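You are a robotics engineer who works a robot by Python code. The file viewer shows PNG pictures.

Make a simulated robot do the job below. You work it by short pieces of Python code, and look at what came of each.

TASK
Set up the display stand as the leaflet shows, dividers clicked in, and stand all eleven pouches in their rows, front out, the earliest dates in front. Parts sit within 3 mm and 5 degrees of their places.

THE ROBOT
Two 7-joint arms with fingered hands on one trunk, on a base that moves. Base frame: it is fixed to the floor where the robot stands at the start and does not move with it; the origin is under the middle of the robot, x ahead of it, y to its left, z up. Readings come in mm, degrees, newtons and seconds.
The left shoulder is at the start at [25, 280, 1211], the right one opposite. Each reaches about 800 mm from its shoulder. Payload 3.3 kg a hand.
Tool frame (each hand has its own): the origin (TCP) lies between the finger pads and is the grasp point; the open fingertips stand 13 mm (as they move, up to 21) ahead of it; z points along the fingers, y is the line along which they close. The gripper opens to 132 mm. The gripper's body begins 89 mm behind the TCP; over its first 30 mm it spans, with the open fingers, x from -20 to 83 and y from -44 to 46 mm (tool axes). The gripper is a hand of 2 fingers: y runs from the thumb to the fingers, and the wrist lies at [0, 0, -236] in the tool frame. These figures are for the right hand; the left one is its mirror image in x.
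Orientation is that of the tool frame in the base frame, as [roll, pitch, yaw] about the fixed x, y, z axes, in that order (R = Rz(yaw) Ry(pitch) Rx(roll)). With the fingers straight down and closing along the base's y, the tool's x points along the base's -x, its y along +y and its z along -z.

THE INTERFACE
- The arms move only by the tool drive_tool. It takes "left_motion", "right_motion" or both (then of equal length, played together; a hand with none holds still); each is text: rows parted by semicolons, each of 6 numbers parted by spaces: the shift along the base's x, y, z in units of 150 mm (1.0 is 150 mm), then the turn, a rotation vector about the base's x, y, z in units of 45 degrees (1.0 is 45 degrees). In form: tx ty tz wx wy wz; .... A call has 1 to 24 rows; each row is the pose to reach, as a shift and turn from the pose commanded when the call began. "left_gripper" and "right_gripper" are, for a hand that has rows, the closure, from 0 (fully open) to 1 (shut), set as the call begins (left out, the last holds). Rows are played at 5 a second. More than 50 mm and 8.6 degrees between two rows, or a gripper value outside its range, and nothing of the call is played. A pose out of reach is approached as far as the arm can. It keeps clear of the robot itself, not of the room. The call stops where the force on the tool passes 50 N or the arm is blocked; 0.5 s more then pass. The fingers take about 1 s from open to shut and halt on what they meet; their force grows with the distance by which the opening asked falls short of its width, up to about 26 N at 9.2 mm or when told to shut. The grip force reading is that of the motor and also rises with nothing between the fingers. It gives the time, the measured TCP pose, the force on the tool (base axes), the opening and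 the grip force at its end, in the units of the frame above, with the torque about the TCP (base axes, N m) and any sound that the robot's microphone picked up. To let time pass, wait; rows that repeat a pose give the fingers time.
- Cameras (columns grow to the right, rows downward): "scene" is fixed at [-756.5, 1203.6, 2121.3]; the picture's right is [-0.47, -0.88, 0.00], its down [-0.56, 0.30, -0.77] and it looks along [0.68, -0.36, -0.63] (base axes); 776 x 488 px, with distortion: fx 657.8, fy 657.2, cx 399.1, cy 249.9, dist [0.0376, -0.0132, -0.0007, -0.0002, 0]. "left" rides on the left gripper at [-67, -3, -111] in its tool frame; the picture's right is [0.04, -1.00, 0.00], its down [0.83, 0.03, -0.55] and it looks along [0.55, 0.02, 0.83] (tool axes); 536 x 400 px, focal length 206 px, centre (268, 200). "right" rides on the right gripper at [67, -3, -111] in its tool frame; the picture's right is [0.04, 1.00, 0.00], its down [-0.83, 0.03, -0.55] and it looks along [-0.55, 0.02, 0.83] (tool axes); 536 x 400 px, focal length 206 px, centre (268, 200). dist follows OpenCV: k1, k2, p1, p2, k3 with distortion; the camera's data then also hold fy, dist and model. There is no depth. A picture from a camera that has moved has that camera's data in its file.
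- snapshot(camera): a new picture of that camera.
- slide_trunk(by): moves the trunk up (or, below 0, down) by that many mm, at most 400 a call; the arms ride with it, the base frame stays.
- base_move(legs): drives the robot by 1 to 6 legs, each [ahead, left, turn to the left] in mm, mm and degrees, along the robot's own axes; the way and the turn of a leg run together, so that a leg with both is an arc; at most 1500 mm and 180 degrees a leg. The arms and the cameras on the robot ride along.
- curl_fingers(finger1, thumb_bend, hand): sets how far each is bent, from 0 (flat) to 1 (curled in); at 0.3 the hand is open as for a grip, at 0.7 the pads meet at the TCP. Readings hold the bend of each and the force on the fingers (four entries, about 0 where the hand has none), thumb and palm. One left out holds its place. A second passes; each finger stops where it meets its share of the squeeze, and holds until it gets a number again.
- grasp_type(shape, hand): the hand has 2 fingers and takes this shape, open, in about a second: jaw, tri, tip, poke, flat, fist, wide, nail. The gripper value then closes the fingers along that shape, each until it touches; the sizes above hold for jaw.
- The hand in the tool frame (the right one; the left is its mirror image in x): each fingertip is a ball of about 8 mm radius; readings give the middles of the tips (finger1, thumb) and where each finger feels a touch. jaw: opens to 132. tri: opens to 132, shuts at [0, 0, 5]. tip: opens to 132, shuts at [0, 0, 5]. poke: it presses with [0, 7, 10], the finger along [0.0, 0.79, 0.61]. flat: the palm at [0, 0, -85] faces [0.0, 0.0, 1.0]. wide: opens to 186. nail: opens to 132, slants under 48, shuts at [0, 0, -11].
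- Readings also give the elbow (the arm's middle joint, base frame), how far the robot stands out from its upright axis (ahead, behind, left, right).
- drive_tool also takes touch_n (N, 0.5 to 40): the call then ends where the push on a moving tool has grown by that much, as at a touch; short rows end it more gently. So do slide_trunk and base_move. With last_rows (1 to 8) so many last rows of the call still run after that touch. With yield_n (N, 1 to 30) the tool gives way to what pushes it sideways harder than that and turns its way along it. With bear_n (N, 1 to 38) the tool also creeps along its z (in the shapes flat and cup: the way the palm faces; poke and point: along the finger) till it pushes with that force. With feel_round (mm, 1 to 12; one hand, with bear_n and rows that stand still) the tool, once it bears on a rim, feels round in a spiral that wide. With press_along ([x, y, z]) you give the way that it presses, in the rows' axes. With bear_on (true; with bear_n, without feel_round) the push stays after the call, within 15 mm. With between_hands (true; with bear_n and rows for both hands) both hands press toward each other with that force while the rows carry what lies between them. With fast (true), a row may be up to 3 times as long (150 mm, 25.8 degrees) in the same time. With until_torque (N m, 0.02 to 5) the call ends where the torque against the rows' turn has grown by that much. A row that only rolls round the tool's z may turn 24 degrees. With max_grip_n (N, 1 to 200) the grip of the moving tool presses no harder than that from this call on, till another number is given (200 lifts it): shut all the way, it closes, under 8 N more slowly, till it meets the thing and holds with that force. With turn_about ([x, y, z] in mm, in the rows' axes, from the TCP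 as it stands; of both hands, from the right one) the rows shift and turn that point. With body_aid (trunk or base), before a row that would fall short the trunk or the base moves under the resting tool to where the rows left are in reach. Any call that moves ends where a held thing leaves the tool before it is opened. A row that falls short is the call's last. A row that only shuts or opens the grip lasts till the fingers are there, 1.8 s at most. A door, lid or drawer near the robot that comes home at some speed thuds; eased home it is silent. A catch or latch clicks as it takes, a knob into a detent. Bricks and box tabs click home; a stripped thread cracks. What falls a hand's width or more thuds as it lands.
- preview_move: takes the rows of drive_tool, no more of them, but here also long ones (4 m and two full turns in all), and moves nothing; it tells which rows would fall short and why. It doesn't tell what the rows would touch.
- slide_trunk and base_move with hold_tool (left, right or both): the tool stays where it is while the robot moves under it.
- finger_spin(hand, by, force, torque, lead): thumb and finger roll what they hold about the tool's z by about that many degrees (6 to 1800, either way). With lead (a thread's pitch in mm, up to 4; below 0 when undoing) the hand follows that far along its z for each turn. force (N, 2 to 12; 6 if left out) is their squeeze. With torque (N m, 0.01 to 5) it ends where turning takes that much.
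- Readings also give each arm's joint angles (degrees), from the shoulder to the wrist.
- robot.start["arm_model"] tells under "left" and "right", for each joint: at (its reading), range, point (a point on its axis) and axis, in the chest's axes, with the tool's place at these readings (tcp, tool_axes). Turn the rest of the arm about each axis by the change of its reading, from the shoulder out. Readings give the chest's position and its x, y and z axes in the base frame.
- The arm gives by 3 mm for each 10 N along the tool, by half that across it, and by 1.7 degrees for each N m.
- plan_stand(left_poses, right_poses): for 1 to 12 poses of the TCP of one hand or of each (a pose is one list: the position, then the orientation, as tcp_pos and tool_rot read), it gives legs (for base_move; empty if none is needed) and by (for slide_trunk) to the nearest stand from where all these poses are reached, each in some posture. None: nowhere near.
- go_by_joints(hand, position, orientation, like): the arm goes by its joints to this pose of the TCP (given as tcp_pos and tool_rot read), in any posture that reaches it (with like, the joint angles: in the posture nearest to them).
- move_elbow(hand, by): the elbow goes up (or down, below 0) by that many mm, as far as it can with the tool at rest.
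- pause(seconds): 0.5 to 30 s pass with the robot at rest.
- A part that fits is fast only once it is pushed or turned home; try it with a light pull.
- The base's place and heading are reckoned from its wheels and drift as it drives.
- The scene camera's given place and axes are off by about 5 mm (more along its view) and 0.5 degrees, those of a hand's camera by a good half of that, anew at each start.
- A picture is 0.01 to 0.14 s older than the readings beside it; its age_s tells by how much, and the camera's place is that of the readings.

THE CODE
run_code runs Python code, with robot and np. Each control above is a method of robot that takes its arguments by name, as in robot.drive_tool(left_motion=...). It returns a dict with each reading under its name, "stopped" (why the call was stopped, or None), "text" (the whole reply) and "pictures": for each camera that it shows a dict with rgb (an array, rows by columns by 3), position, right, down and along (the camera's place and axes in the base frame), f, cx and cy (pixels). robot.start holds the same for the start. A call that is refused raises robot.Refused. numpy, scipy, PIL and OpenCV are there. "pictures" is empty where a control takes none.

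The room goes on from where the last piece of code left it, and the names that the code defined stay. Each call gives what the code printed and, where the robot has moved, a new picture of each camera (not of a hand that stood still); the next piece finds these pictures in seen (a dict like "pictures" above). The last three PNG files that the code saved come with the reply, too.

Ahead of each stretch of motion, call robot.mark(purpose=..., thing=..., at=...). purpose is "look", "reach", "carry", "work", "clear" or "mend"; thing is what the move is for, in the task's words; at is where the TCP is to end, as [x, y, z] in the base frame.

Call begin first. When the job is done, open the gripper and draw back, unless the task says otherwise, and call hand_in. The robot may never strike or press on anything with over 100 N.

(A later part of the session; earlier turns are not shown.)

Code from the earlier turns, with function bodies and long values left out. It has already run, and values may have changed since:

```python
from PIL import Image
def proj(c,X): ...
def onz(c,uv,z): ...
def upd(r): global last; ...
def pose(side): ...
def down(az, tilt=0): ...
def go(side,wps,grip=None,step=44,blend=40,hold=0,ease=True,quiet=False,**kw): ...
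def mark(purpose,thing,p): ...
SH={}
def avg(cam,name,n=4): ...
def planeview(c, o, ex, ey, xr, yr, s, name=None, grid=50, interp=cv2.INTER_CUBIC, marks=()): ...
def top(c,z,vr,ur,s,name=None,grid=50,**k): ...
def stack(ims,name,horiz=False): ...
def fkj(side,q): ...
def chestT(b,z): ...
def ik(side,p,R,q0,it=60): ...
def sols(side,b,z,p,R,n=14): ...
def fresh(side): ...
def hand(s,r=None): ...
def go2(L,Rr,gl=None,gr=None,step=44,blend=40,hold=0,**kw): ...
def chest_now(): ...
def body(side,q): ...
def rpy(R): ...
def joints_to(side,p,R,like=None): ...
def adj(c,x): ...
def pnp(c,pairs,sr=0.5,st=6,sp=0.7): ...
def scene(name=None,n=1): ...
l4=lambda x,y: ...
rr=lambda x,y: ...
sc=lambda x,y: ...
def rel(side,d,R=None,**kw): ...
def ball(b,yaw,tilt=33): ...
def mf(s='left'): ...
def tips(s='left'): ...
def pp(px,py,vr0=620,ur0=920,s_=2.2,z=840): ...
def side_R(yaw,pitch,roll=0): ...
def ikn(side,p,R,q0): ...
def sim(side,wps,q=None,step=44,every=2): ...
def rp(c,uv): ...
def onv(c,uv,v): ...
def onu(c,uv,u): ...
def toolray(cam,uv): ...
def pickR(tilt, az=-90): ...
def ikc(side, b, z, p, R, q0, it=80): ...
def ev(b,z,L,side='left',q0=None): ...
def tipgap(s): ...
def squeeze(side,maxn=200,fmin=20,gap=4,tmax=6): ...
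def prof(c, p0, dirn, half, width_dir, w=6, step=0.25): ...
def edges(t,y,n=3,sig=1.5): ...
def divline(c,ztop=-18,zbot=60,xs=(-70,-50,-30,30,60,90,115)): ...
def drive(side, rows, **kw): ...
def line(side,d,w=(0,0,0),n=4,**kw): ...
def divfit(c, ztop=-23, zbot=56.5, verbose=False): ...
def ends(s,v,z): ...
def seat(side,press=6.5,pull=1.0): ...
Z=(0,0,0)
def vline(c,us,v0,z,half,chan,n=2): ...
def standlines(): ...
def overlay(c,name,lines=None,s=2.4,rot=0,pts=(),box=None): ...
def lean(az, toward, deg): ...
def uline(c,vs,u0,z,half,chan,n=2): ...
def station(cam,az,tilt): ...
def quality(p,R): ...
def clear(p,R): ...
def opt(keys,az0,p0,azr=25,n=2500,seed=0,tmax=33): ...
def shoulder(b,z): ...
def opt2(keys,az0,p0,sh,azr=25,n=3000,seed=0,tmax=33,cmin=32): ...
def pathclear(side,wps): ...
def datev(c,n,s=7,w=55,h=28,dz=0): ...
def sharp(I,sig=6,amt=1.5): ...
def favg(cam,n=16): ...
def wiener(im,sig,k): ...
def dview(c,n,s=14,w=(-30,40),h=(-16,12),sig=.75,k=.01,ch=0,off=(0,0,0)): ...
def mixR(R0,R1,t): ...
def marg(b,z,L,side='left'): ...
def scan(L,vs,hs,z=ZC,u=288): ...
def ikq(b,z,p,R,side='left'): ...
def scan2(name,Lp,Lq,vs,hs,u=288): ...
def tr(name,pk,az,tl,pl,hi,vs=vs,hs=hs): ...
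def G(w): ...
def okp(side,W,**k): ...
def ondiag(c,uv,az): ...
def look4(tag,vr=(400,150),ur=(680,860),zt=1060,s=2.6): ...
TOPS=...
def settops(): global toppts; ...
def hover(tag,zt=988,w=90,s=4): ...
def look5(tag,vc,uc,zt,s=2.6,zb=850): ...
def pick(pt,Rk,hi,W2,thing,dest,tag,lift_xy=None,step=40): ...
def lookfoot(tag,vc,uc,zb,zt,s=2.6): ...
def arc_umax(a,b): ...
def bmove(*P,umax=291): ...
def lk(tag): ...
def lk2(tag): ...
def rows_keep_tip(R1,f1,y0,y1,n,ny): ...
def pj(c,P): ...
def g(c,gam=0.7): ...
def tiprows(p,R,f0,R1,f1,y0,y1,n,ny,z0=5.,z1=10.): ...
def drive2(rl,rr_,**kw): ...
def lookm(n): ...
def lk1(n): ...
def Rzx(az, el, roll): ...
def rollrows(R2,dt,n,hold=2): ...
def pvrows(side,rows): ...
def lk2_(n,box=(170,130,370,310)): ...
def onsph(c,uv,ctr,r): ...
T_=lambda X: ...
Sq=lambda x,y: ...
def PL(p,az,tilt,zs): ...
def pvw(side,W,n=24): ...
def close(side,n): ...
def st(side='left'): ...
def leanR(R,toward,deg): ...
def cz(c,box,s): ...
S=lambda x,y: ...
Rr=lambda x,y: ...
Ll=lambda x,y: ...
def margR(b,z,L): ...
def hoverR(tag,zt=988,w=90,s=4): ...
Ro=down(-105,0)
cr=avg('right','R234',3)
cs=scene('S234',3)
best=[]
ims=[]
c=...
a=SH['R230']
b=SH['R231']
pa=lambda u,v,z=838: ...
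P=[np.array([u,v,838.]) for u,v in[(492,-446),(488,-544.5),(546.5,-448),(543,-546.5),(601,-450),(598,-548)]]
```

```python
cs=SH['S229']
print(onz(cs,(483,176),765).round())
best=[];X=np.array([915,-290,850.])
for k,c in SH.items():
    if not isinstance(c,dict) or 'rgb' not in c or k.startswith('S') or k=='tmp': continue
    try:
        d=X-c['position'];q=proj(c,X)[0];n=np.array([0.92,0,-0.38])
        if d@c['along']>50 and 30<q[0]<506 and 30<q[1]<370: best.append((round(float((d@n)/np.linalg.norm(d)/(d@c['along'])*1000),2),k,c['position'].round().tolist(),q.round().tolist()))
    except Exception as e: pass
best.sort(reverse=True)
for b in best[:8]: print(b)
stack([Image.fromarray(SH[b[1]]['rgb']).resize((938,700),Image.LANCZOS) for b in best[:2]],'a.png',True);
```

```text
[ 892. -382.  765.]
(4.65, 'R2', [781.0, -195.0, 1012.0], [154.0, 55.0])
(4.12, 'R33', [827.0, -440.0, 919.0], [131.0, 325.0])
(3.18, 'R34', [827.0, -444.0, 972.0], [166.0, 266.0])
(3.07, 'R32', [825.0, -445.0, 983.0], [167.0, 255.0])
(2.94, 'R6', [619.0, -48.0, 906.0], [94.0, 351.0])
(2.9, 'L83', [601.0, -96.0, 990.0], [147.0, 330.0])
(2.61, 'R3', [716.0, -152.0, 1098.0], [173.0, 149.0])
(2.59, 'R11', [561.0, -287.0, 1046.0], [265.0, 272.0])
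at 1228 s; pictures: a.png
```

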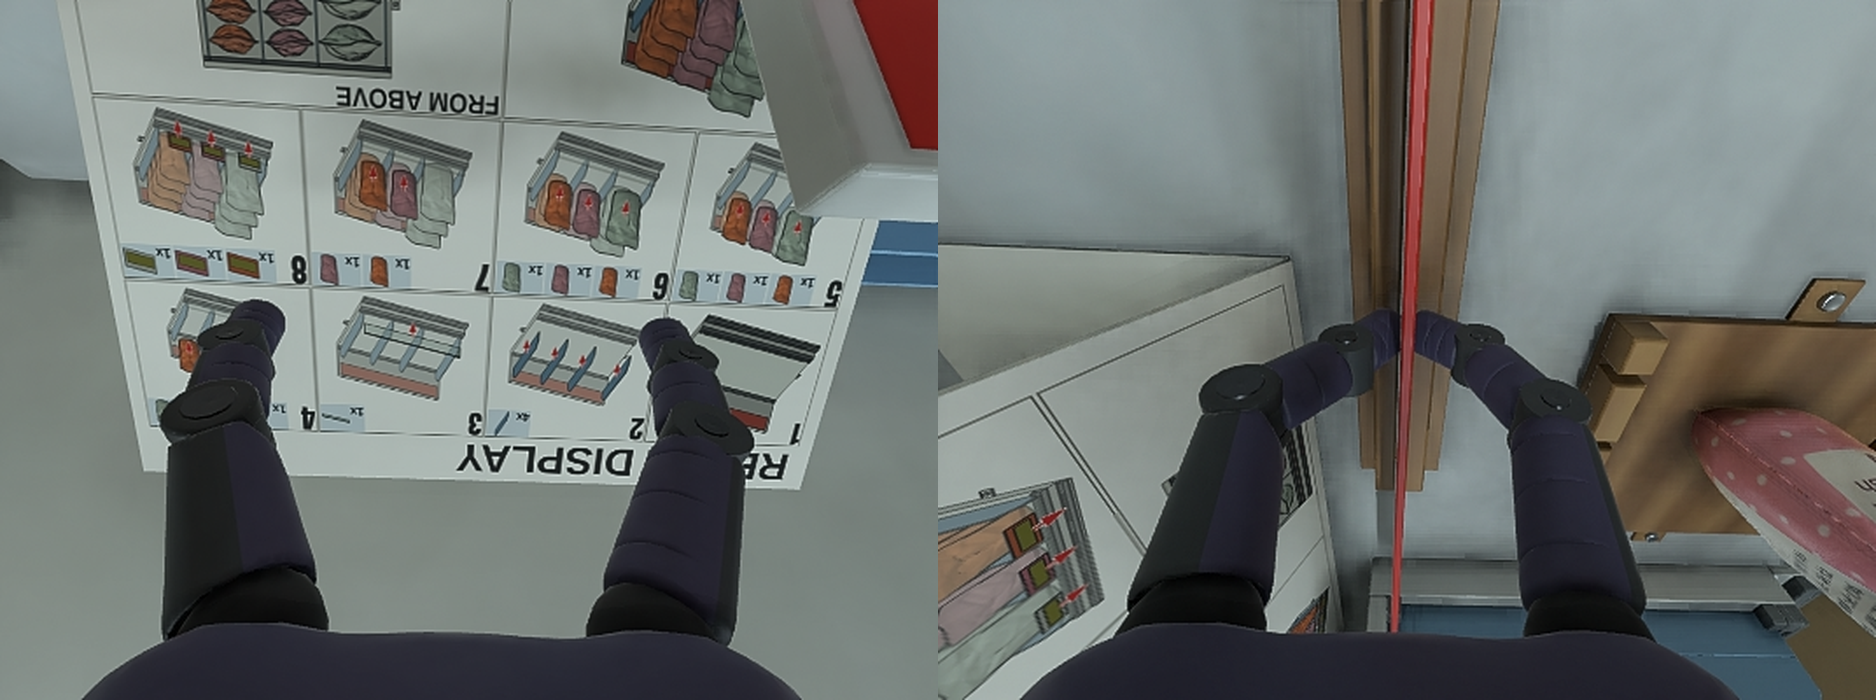

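```python
def sc(nm,L,z,vs,us,hs):
    for u in us:
        print(nm,'z',z,'u',u,vs)
        for h in hs: print('   h %4d'%h,' '.join(('%3d'%m if m>=0 else '  .') for m in [margR((u,v,h),z,L) for v in vs]))
for z in(1427,1320):
    sc('pick',PL((490,-496),-92,0,(832,930))+PL((600,-499),-92,0,(832,930)),z,[-360,-300,-240,-180,-120,-60],(150,190),(-10,0,10))
    sc('place',PL((478,0),-92,0,(832,930)),z,[40,100,160,220,280,340,400],(110,150),(-10,0,10))
```

```text
pick z 1427 u 150 [-360, -300, -240, -180, -120, -60]
   h  -10   .   .   .   .   .   .
   h    0   .   .   .   .   .   .
   h   10   .  25  27  29  30   .
pick z 1427 u 190 [-360, -300, -240, -180, -120, -60]
   h  -10   .   .   .   .   .   .
   h    0   .  24  25  27  28   .
   h   10  23  24  26  29  30  32
place z 1427 u 110 [40, 100, 160, 220, 280, 340, 400]
   h  -10   .   .   .  19  26  27   .
   h    0   .  16  25  26  27  28  29
   h   10  20  24  25  26  28  30  32
place z 1427 u 150 [40, 100, 160, 220, 280, 340, 400]
   h  -10   .   5  20  24  26  27  28
   h    0   9  23  24  25  26  28  29
   h   10  22  24  24  26  28  30  34
pick z 1320 u 150 [-360, -300, -240, -180, -120, -60]
   h  -10   .   .  10   .   .   .
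   h    0  21  22  21  20  19  18
   h   10  22  21  19  17  15  14
pick z 1320 u 190 [-360, -300, -240, -180, -120, -60]
   h  -10   9  21  22  21  20  19
   h    0  23  22  21  19  17  16
   h   10  19  13  11  12  14  15
place z 1320 u 110 [40, 100, 160, 220, 280, 340, 400]
   h  -10   .  11  22  23  22  22  21
   h    0  13  23  23  22  21  20  19
   h   10  23  23  22  20  19  17  16
place z 1320 u 150 [40, 100, 160, 220, 280, 340, 400]
   h  -10   3  15  23  23  22  21  21
   h    0  16  22  23  22  21  19  18
   h   10  22  23  22  18  17  16  14
at 1228 s; pictures: none, as the robot has not moved
```

```python
mark('reach','orange price tag',(490,-495,831))
ok=bmove(188,-135,6);st('right')
Rt=down(-92,0)
W=[((535,-400,1010),Rt),((490,-495,875),Rt)]
if ok and pvw('right',W):
    r=go('right',W,quiet=True,grip=G(26));st('right')
    cr=hoverR('235',838,80,4.5)
```

```text
base None [ 186.6 -142.3    6.1] chest z 1426.7
   t 1230.5 p [ 601. -182. 1089.] F [-0.3 -0.6 -0.3] gap 52.0 gf 0.0 [[0.4, 33.6, 5.9], [0.3, -34.4, 4.9]] None
every row is in reach
  >> right joints allow a turn about the tool's z of: [230.0, -130.0]
  >> stops so far: 2
   t 1233.9 p [ 492. -497.  878.] F [ 0.2 -0.3  0.7] gap 25.8 gf 0.0 [[-0.8, 20.1, 5.1], [0.5, -21.7, 4.5]] None
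cam [ 491.4 -565.2  987.1]
at 1234 s; pictures: scene, right, left, a.png
```

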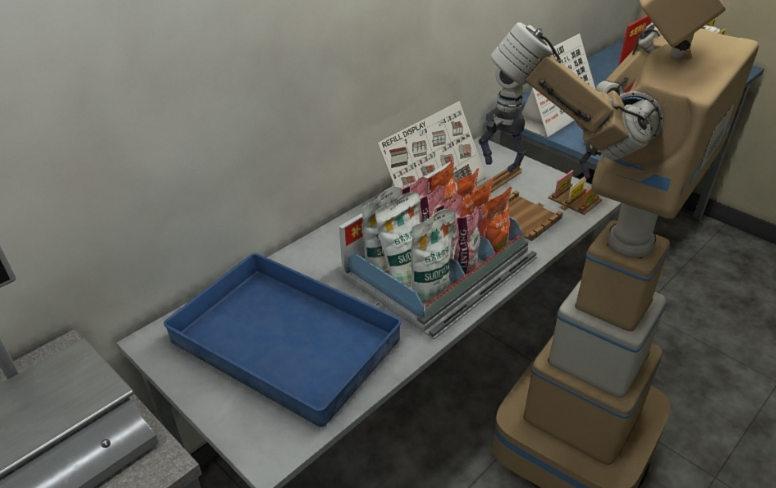

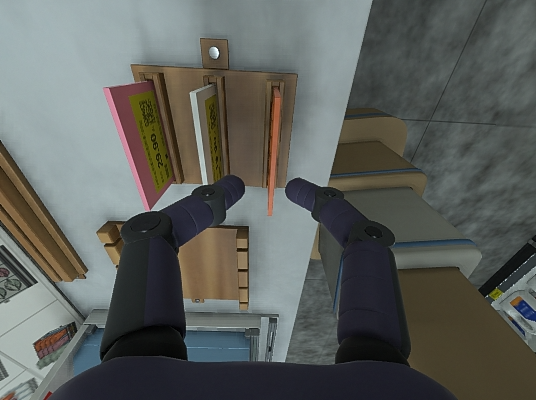

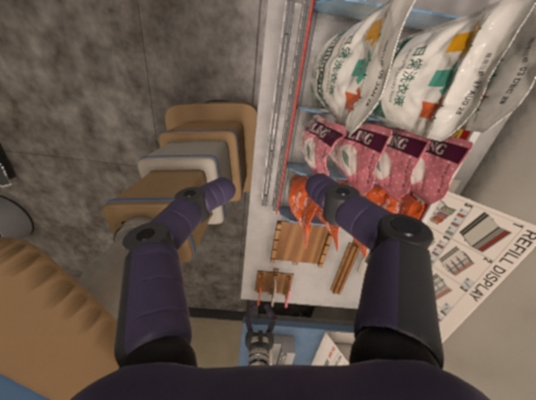

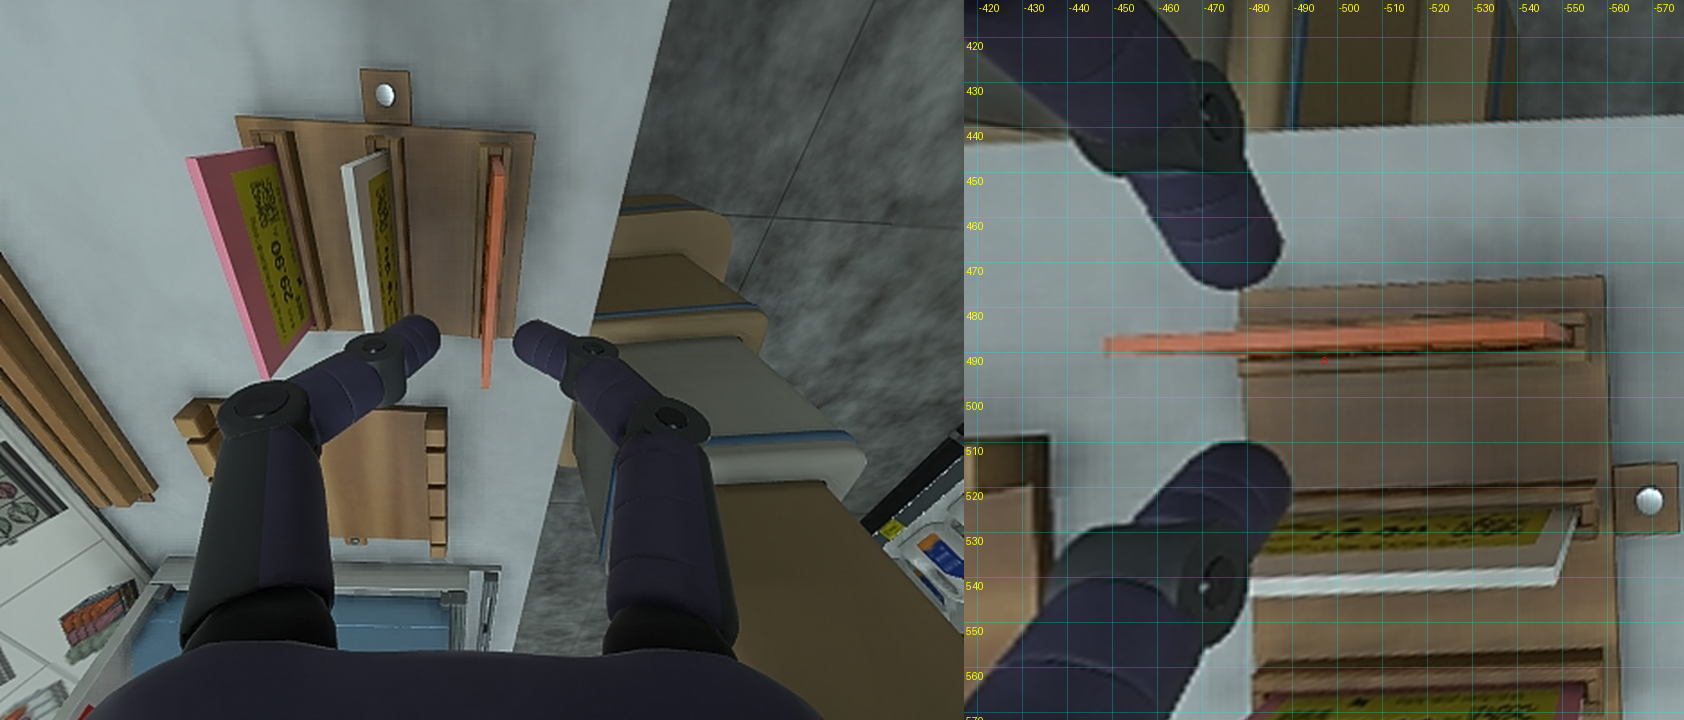

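```python
r=go('right',[((487,-497.5,858),Rt),((486.5,-497.5,831),Rt)],step=8,quiet=True,touch_n=3,hold=1);st('right')
cr=avg('right','R236',3);p,R=pose('right');print(p.round(1),R.round(3))
a=SH['R235']
A=top(cr,838,(-437,-557),(457,517),9,None,10,marks=[(p[1],p[0])]);B=top(a,838,(-437,-557),(457,517),9,None,10)
stack([A,B],'a.png');print(cr['position'])
```

```text
>> right joints allow a turn about the tool's z of: [360.0, -130.0]
  >> stops so far: 2
   t 1236.4 p [ 485. -498.  830.] F [-0.2 -0.7  0. ] gap 25.8 gf 0.0 [[-0.8, 20.1, 5.1], [0.5, -21.7, 4.5]] None
[ 485.3 -497.5  830.1] [[-0. -1. -0.]
 [-1.  0.  0.]
 [-0.  0. -1.]]
[ 486.3 -565.6  938.6]
at 1236 s; pictures: scene, right, a.png
```

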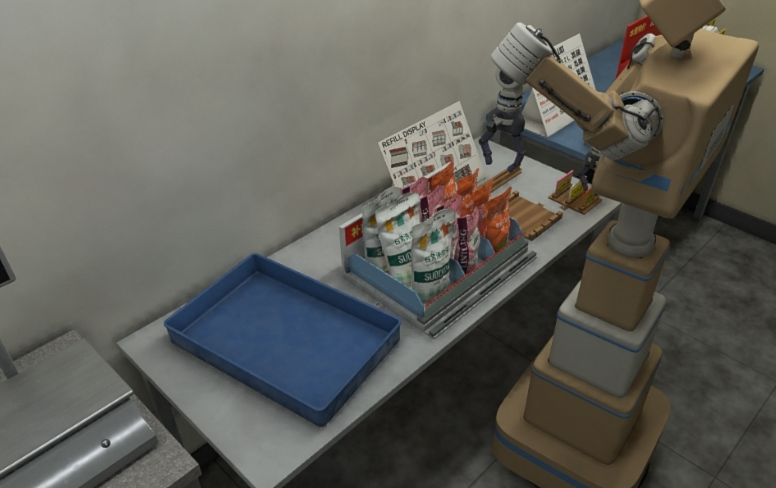

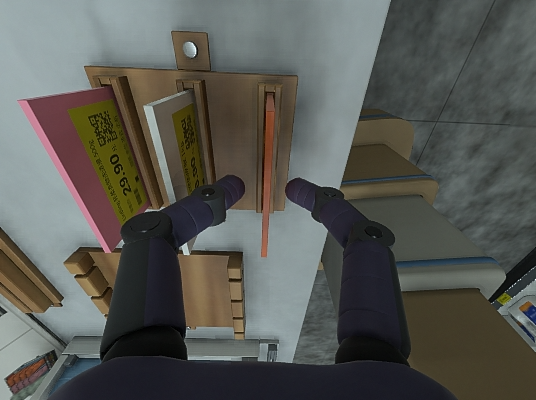

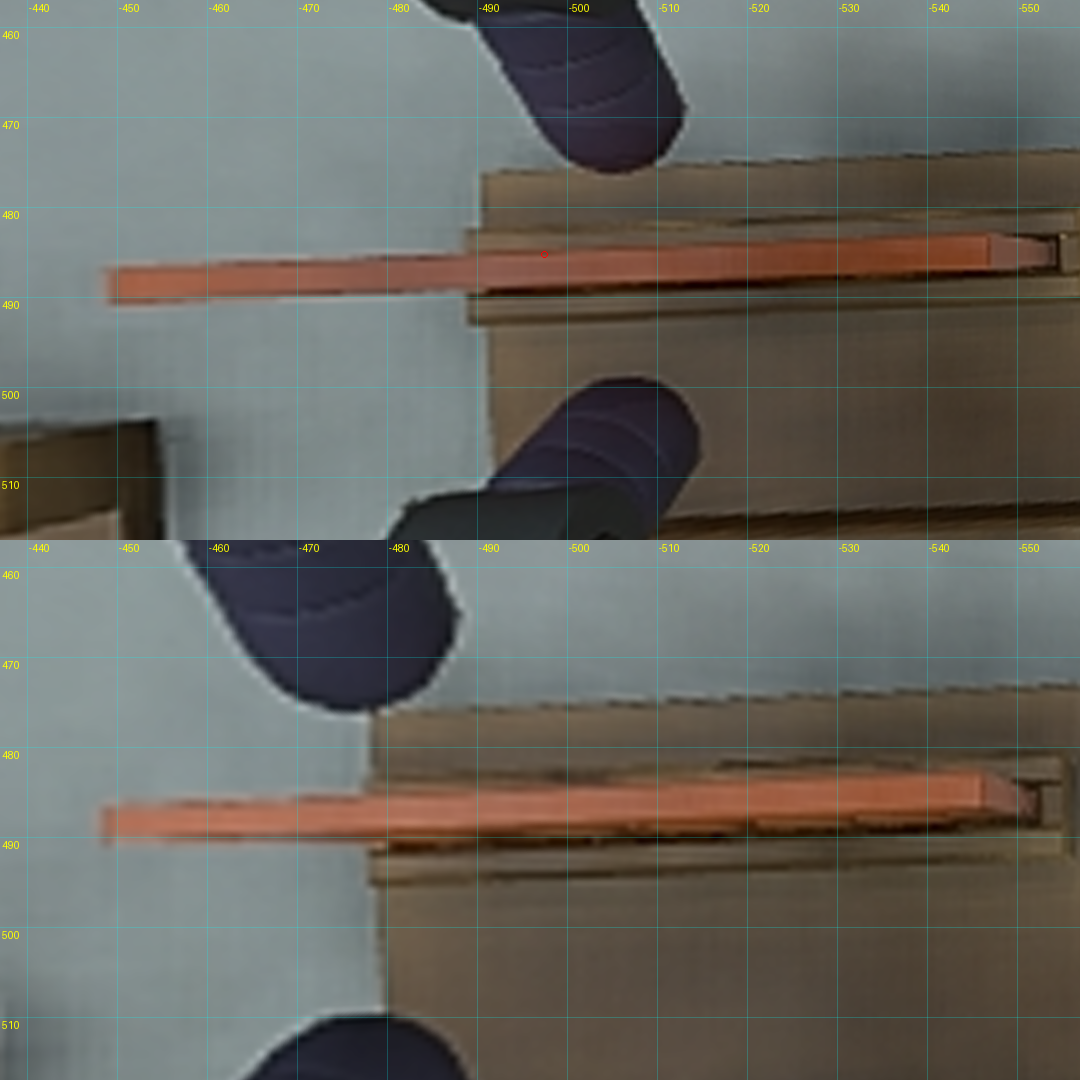

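```python
close('right',10)
cr0=avg('right','R237a',2)
mark('carry','orange price tag',(478,-36,831))
r=go('right',[((485.5,-497.5,868),Rt)],step=8,quiet=True,touch_n=8);st('right')
cr=avg('right','R237',3)
stack([cz(cr0,(200,60,340,290),3.8),cz(cr,(200,60,340,290),3.8)],'a.png',True);
```

```text
closed 1237.9 gap -0.1 gf 9.7 [[-0.5, 7.2, 5.4], [0.2, -8.6, 4.3]] [-0.2  0.1  0. ]
  >> right joints allow a turn about the tool's z of: [230.0, -130.0]
  >> stops so far: 2
   t 1240.1 p [ 486. -498.  868.] F [-0.  -0.7  0.4] gap -0.1 gf 9.8 [[-0.5, 7.2, 5.4], [0.2, -8.6, 4.3]] None
at 1240 s; pictures: scene, right, a.png
```

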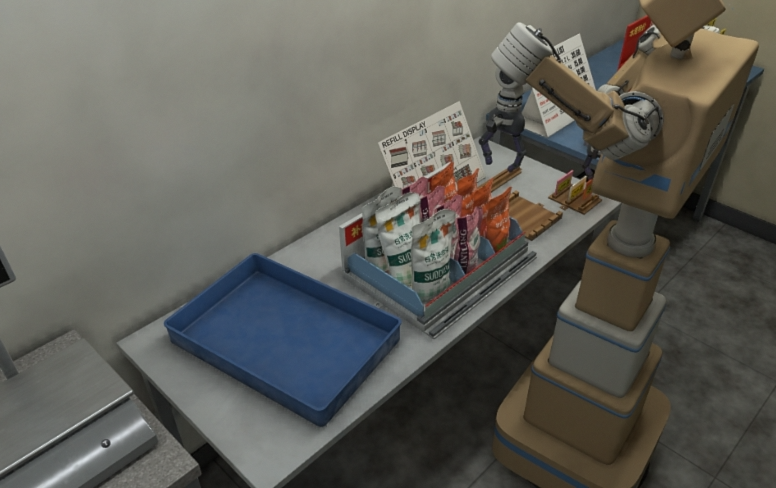

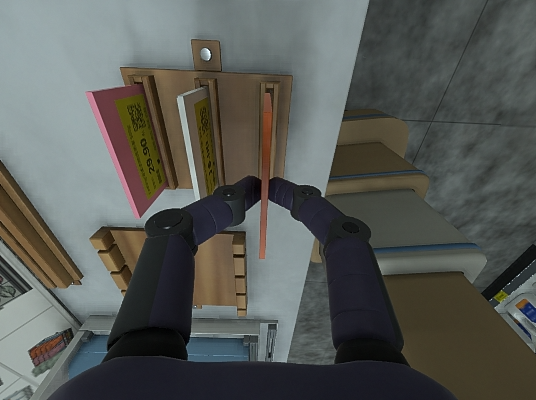

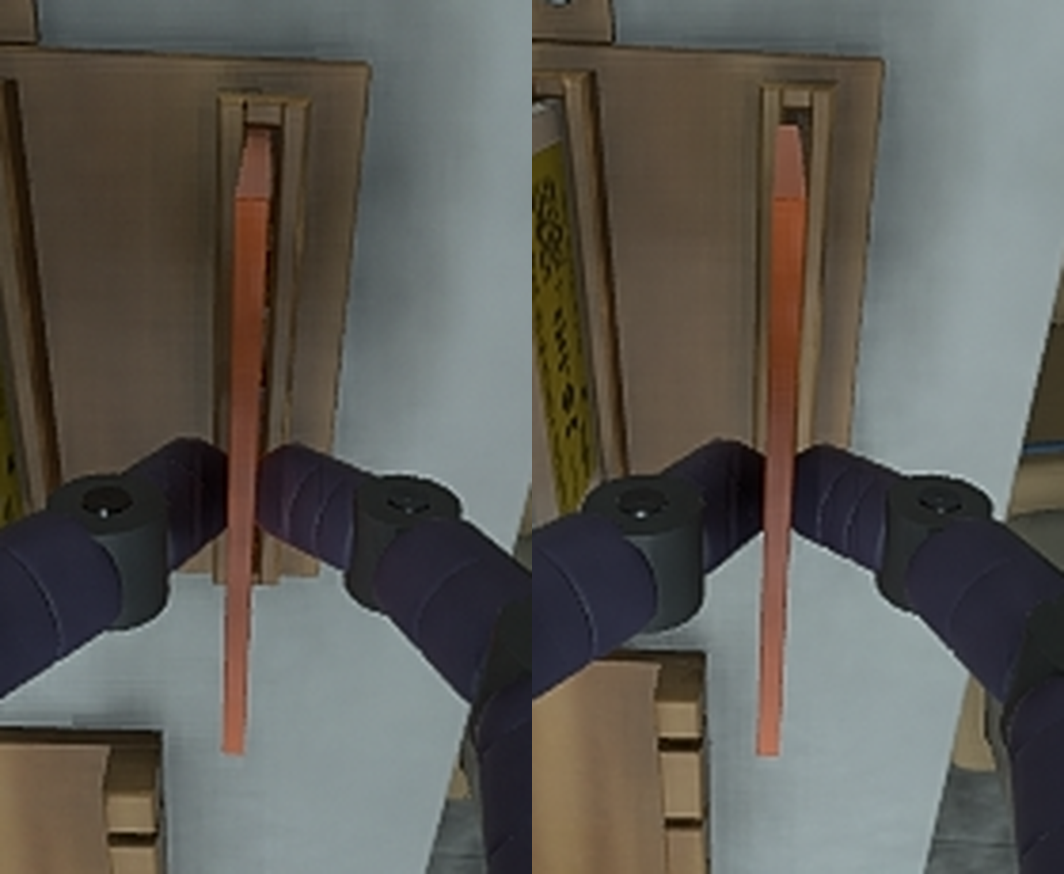

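```python
r=go('right',[((490,-470,915),Rt),((495,-420,930),Rt)],quiet=True);st('right')
ok=bmove(152,85,6);st('right')
W=[((468,-100,915),Rt),((476,-38,875),Rt)]
if ok and pvw('right',W):
    r=go('right',W,quiet=True,step=30,hold=1);st('right')
    cr=avg('right','R238',4);cl=avg('left','L238',3);p,R=pose('right');print(p.round(1),cr['position'],cl['position'])
    stack([cz(cr,(190,50,370,300),3.6),top(cr,780,(30,-110),(440,540),8,None,10,marks=[(p[1],p[0])])],'a.png',True)
```

```text
>> right joints allow a turn about the tool's z of: [200.0, -150.0]
  >> stops so far: 2
   t 1241.7 p [ 495. -421.  930.] F [-0.3  0.2 -0.2] gap -0.1 gf 9.7 [[-0.5, 7.2, 5.4], [0.2, -8.6, 4.3]] None
base None [157.3  84.6   5.6] chest z 1425.1
   t 1243.9 p [ 462. -196.  930.] F [-0.5 -1.1 -0.7] gap -0.1 gf 9.7 [[-0.5, 7.2, 5.4], [0.2, -8.6, 4.3]] None
every row is in reach
  >> right joints allow a turn about the tool's z of: [360.0, -170.0]
  >> stops so far: 2
   t 1245.9 p [475. -39. 875.] F [-0.4  0.4 -0.7] gap -0.1 gf 10.1 [[-0.5, 7.2, 5.4], [0.2, -8.6, 4.3]] None
[475.1 -38.9 874.9] [ 475.7 -105.7  984.6] [ 431.6  434.4 1357.3]
at 1246 s; pictures: scene, right, left, a.png
```

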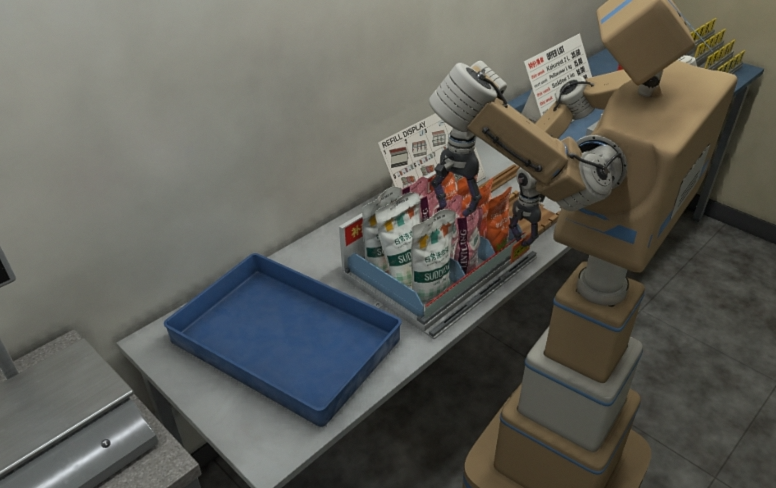

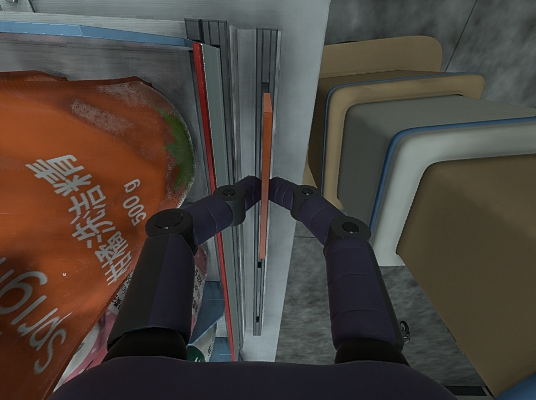

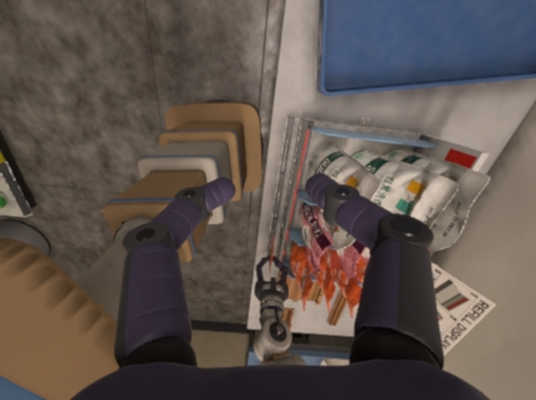

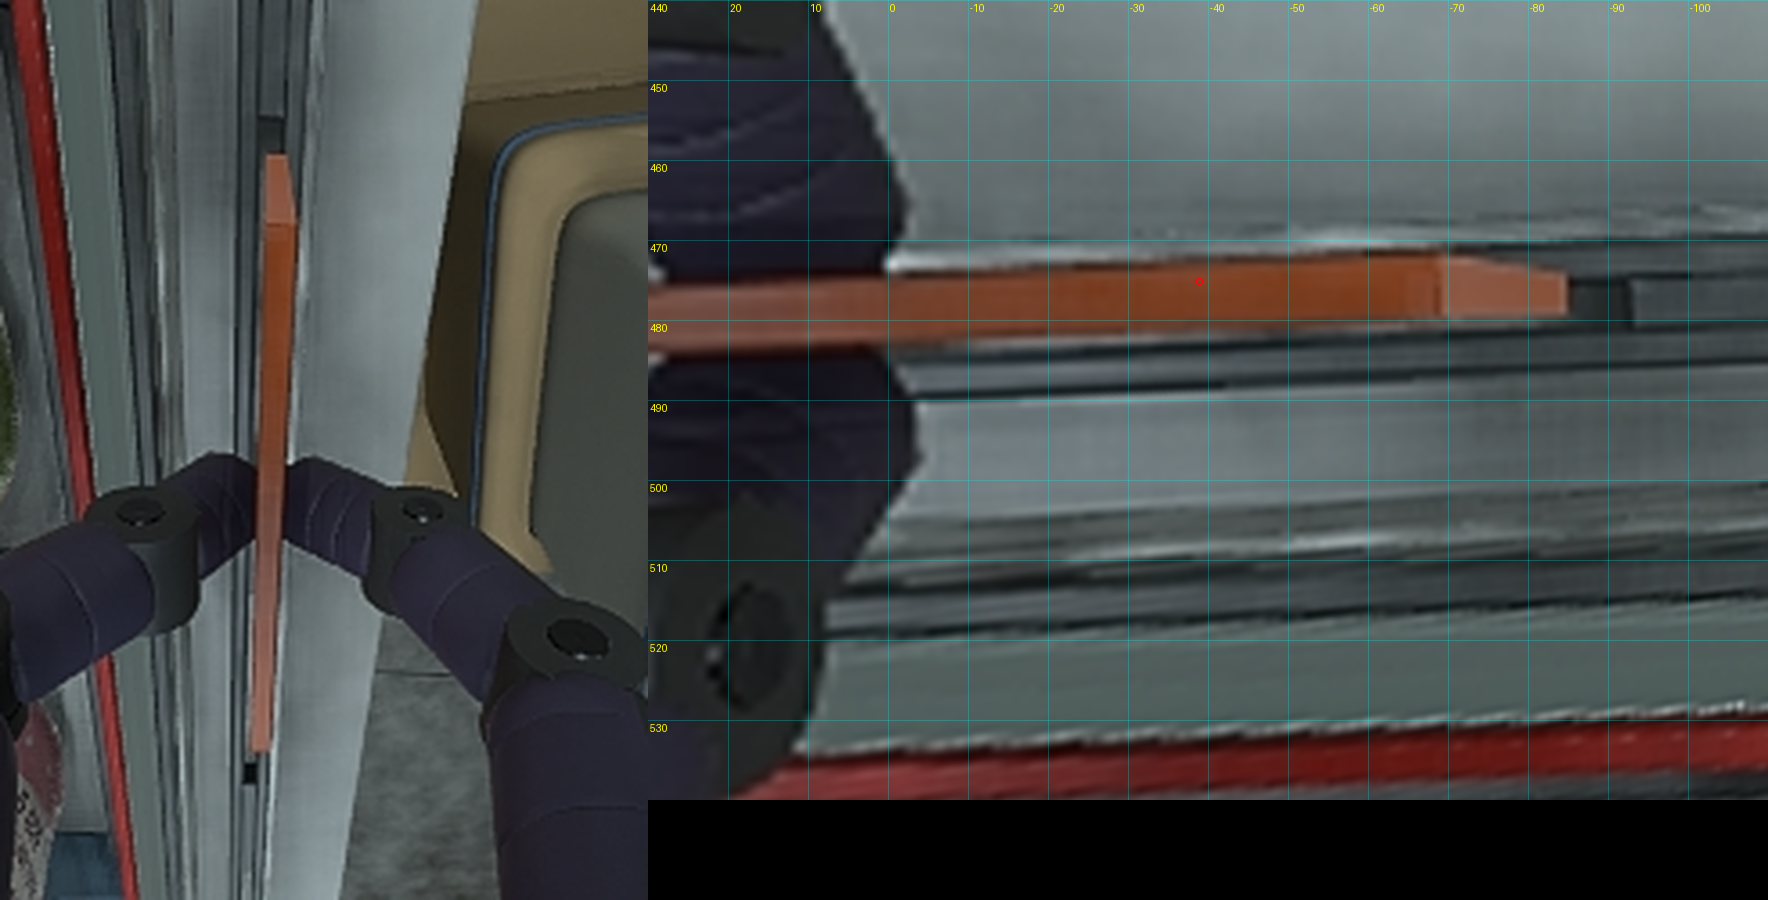

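```python
ims=[top(SH[k],778,vr,(462,498),11,None,10) for k,vr in[('L227',(30,-110)),('R234',(175,35)),('R232',(175,35))]]
stack(ims,'a.png');print([SH[k]['position'].round() for k in('L227','R234','R232')])
top(cr,778,(-60,-140),(455,505),16,'b.png',5);
```

```text
[array([ 565.,   40., 1184.]), array([ 582.,   32., 1200.]), array([ 574.,   35., 1190.])]
at 1246 s; pictures: a.png, b.png
```

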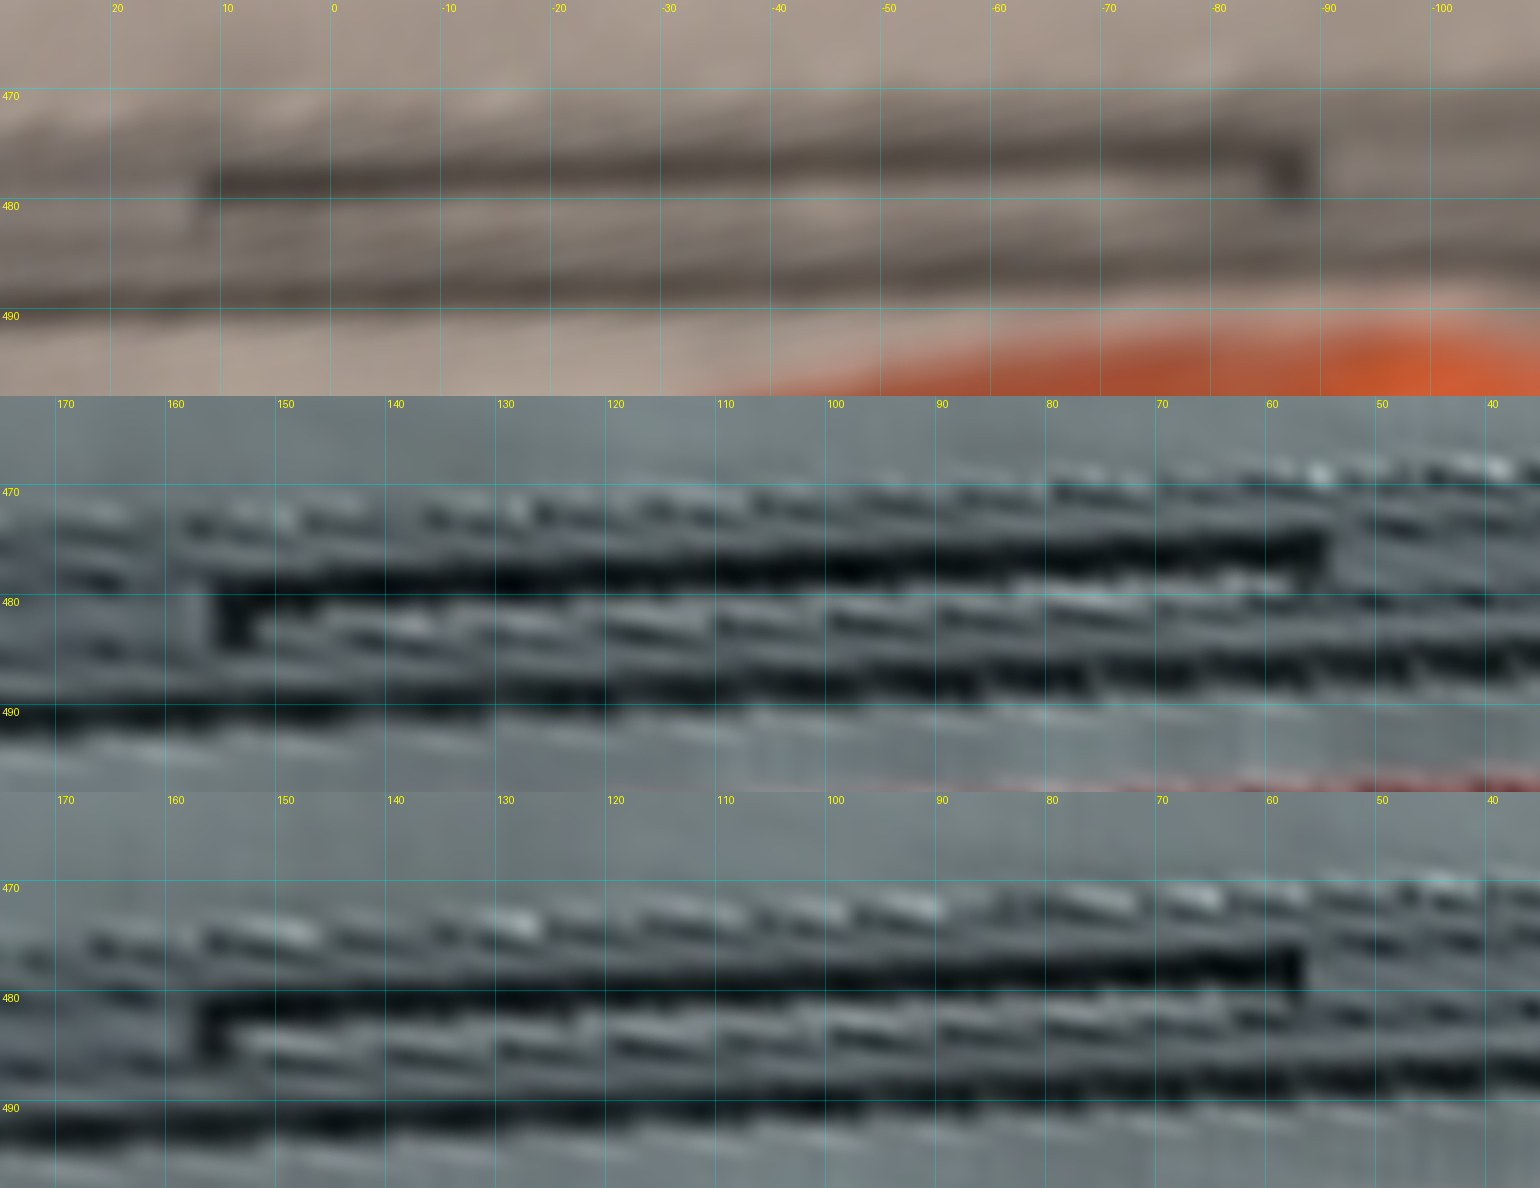

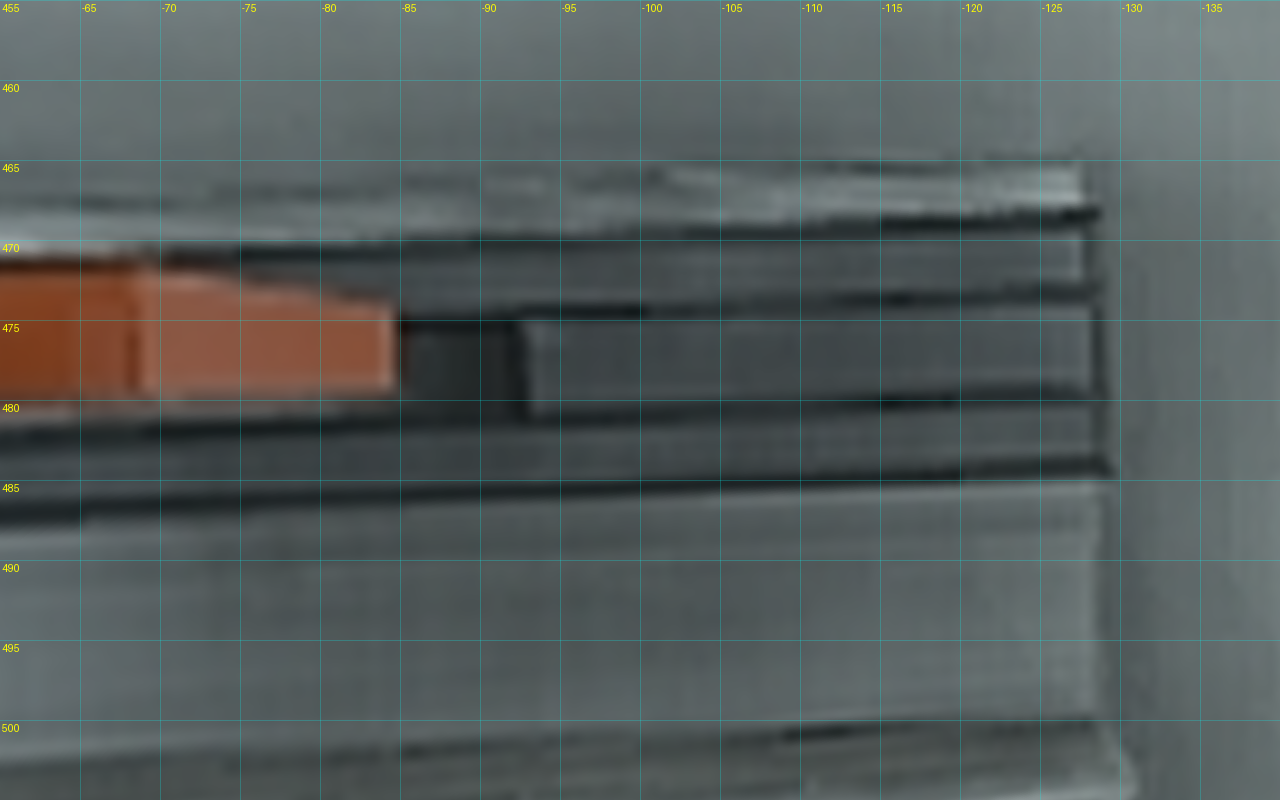

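```python
r=drive('right',[((0.7,-1.7,-8),Z),((1.4,-3.4,-18),Z),((1.4,-3.4,-26),Z),((1.4,-3.4,-26),Z)],touch_n=4);st('right')
def lookslot(tag,vend,uc=478):
    c=avg('right','R'+tag,4);p,R=pose('right');print(p.round(1),c['position'])
    stack([top(c,778,(vend+45,vend-25),(uc-15,uc+15),18,None,5),top(c,778,(vend+330,vend-25),(uc-22,uc+35),3.55,None,20)],'a.png');return c
cr=lookslot('239',-93)
```

```text
>> right joints allow a turn about the tool's z of: [360.0, -170.0]
  >> stops so far: 2
t 1247.5 stopped: None {}
right p [477.  -41.6 849.5] z [-0.002, -0.002, -1.0] x [-0.038, -0.999, 0.002] F [-0.1  0.3  0.5] M [-0.01, 0.0, -0.04] w 1.0 gf 9.8 
   q [61.0, 12.1, -115.5, 76.0, -52.7, -20.4, -18.5] elbow [ 454.  -202.  1277.3]
   t 1247.5 p [477. -42. 850.] F [-0.1  0.3  0.5] gap -0.1 gf 9.8 [[-0.5, 7.2, 5.4], [0.2, -8.6, 4.3]] None
[477.  -41.6 849.5] [ 476.1 -108.6  960.1]
at 1248 s; pictures: scene, right, a.png
```

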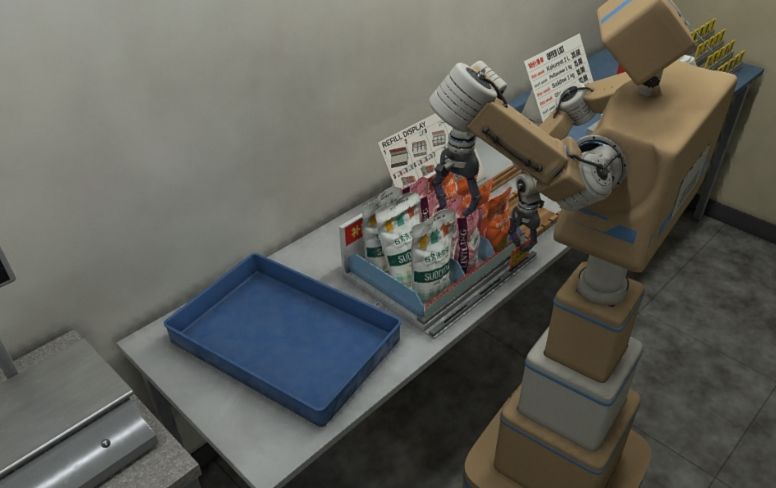

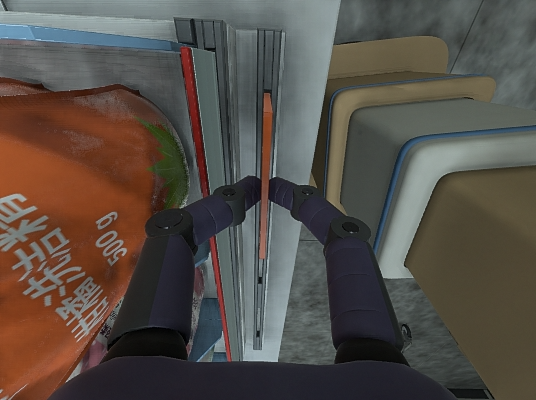

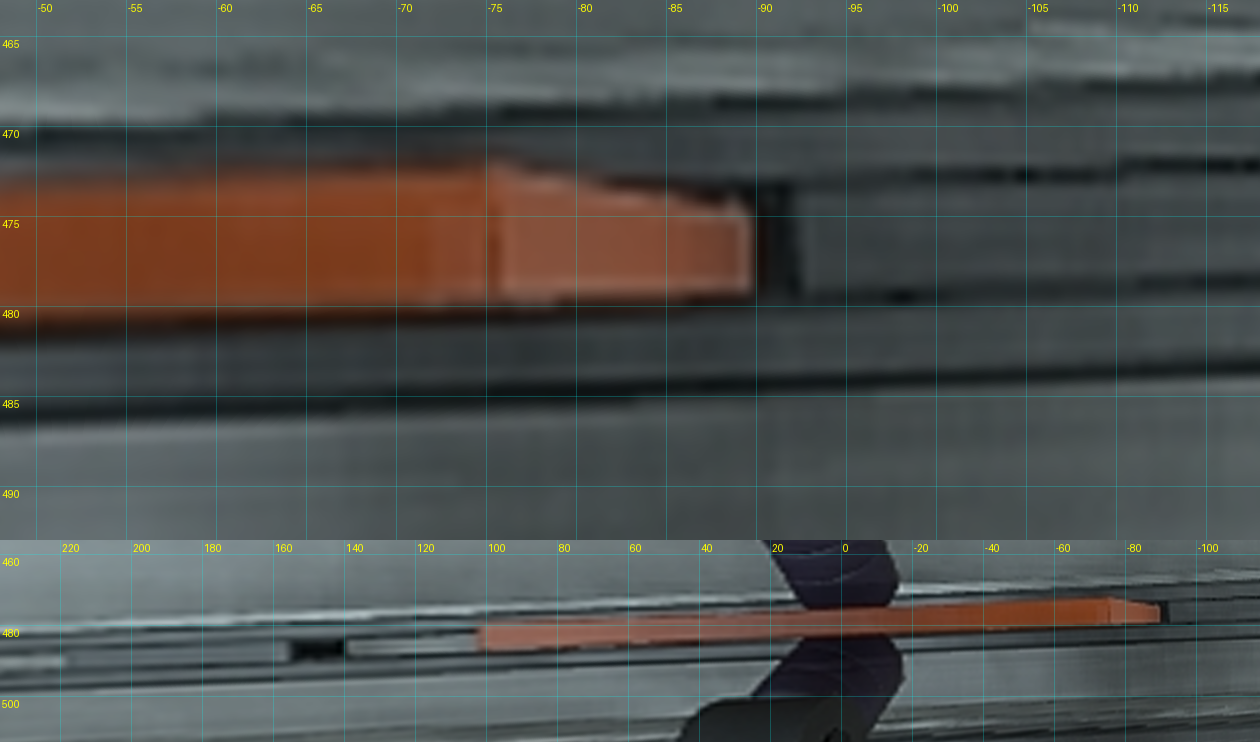

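```python
mark('work','orange price tag',(477,-42,829))
r=drive('right',[((0,0,-2*k),Z) for k in range(1,14)],touch_n=4);st('right')
r=upd(robot.pause(seconds=0.5));st('right');print(r.get('sound'),r['text'][-300:])
cr=lookslot('240',-93)
cs=scene('S240',3);cz(cs,(480,215,570,295),9).save('b.png')
```

```text
>> right joints allow a turn about the tool's z of: [350.0, -170.0]
  >> stops so far: 2
  >> stopped in row 9 (right hand): the force on the tool changed by as much as was asked; the commanded pose now lies on the row's line, as far along as the tool got
t 1249.9 stopped: stopped in row 9 (right hand): the force on the tool changed by as much as was asked; the commanded pose now lies on the row's line, as far along as the tool got {}
right p [476.3 -42.7 834.3] z [-0.002, -0.003, -1.0] x [-0.038, -0.999, 0.003] F [ 0.1  0.1 -1.1] M [0.03, -0.01, 0.03] w 1.0 gf 10.3 
   q [59.3, 10.9, -116.2, 71.8, -50.6, -19.5, -20.9] elbow [ 448.9 -197.3 1268.8]
   t 1249.9 p [476. -43. 834.] F [ 0.1  0.1 -1.1] gap -1.3 gf 10.3 [[-0.5, 7.2, 5.4], [-0.6, -7.4, 4.0]] stopped in row 9 (right hand): the force on the tool changed by as much as was asked; the commanded pose now lies on the row's line, as far along as the tool got
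   t 1250.4 p [478. -41. 836.] F [0.2 0.2 0. ] gap -1.3 gf 10.3 [[-0.5, 7.2, 5.4], [-0.6, -7.4, 4.0]] None
None bow: [487.9, -48.9, 1268.8]
trunk travel left (down, up): [-708.0, 53.0]
robot x, y, heading: [123.5, 128.8, 23.6]
stands out: [386.0, 298.0, 490.0, 385.0]
chest position: [126.7, 131.4, 1425.0]
chest axes: [[0.9161, 0.4008, -0.0039], [-0.4008, 0.9162, -0.0005], [0.0033, 0.002, 1.0]]
stops so far: 2
[478.5 -41.3 835.9] [ 477.  -109.1  946.5]
at 1250 s; pictures: scene, right, a.png, b.png
```

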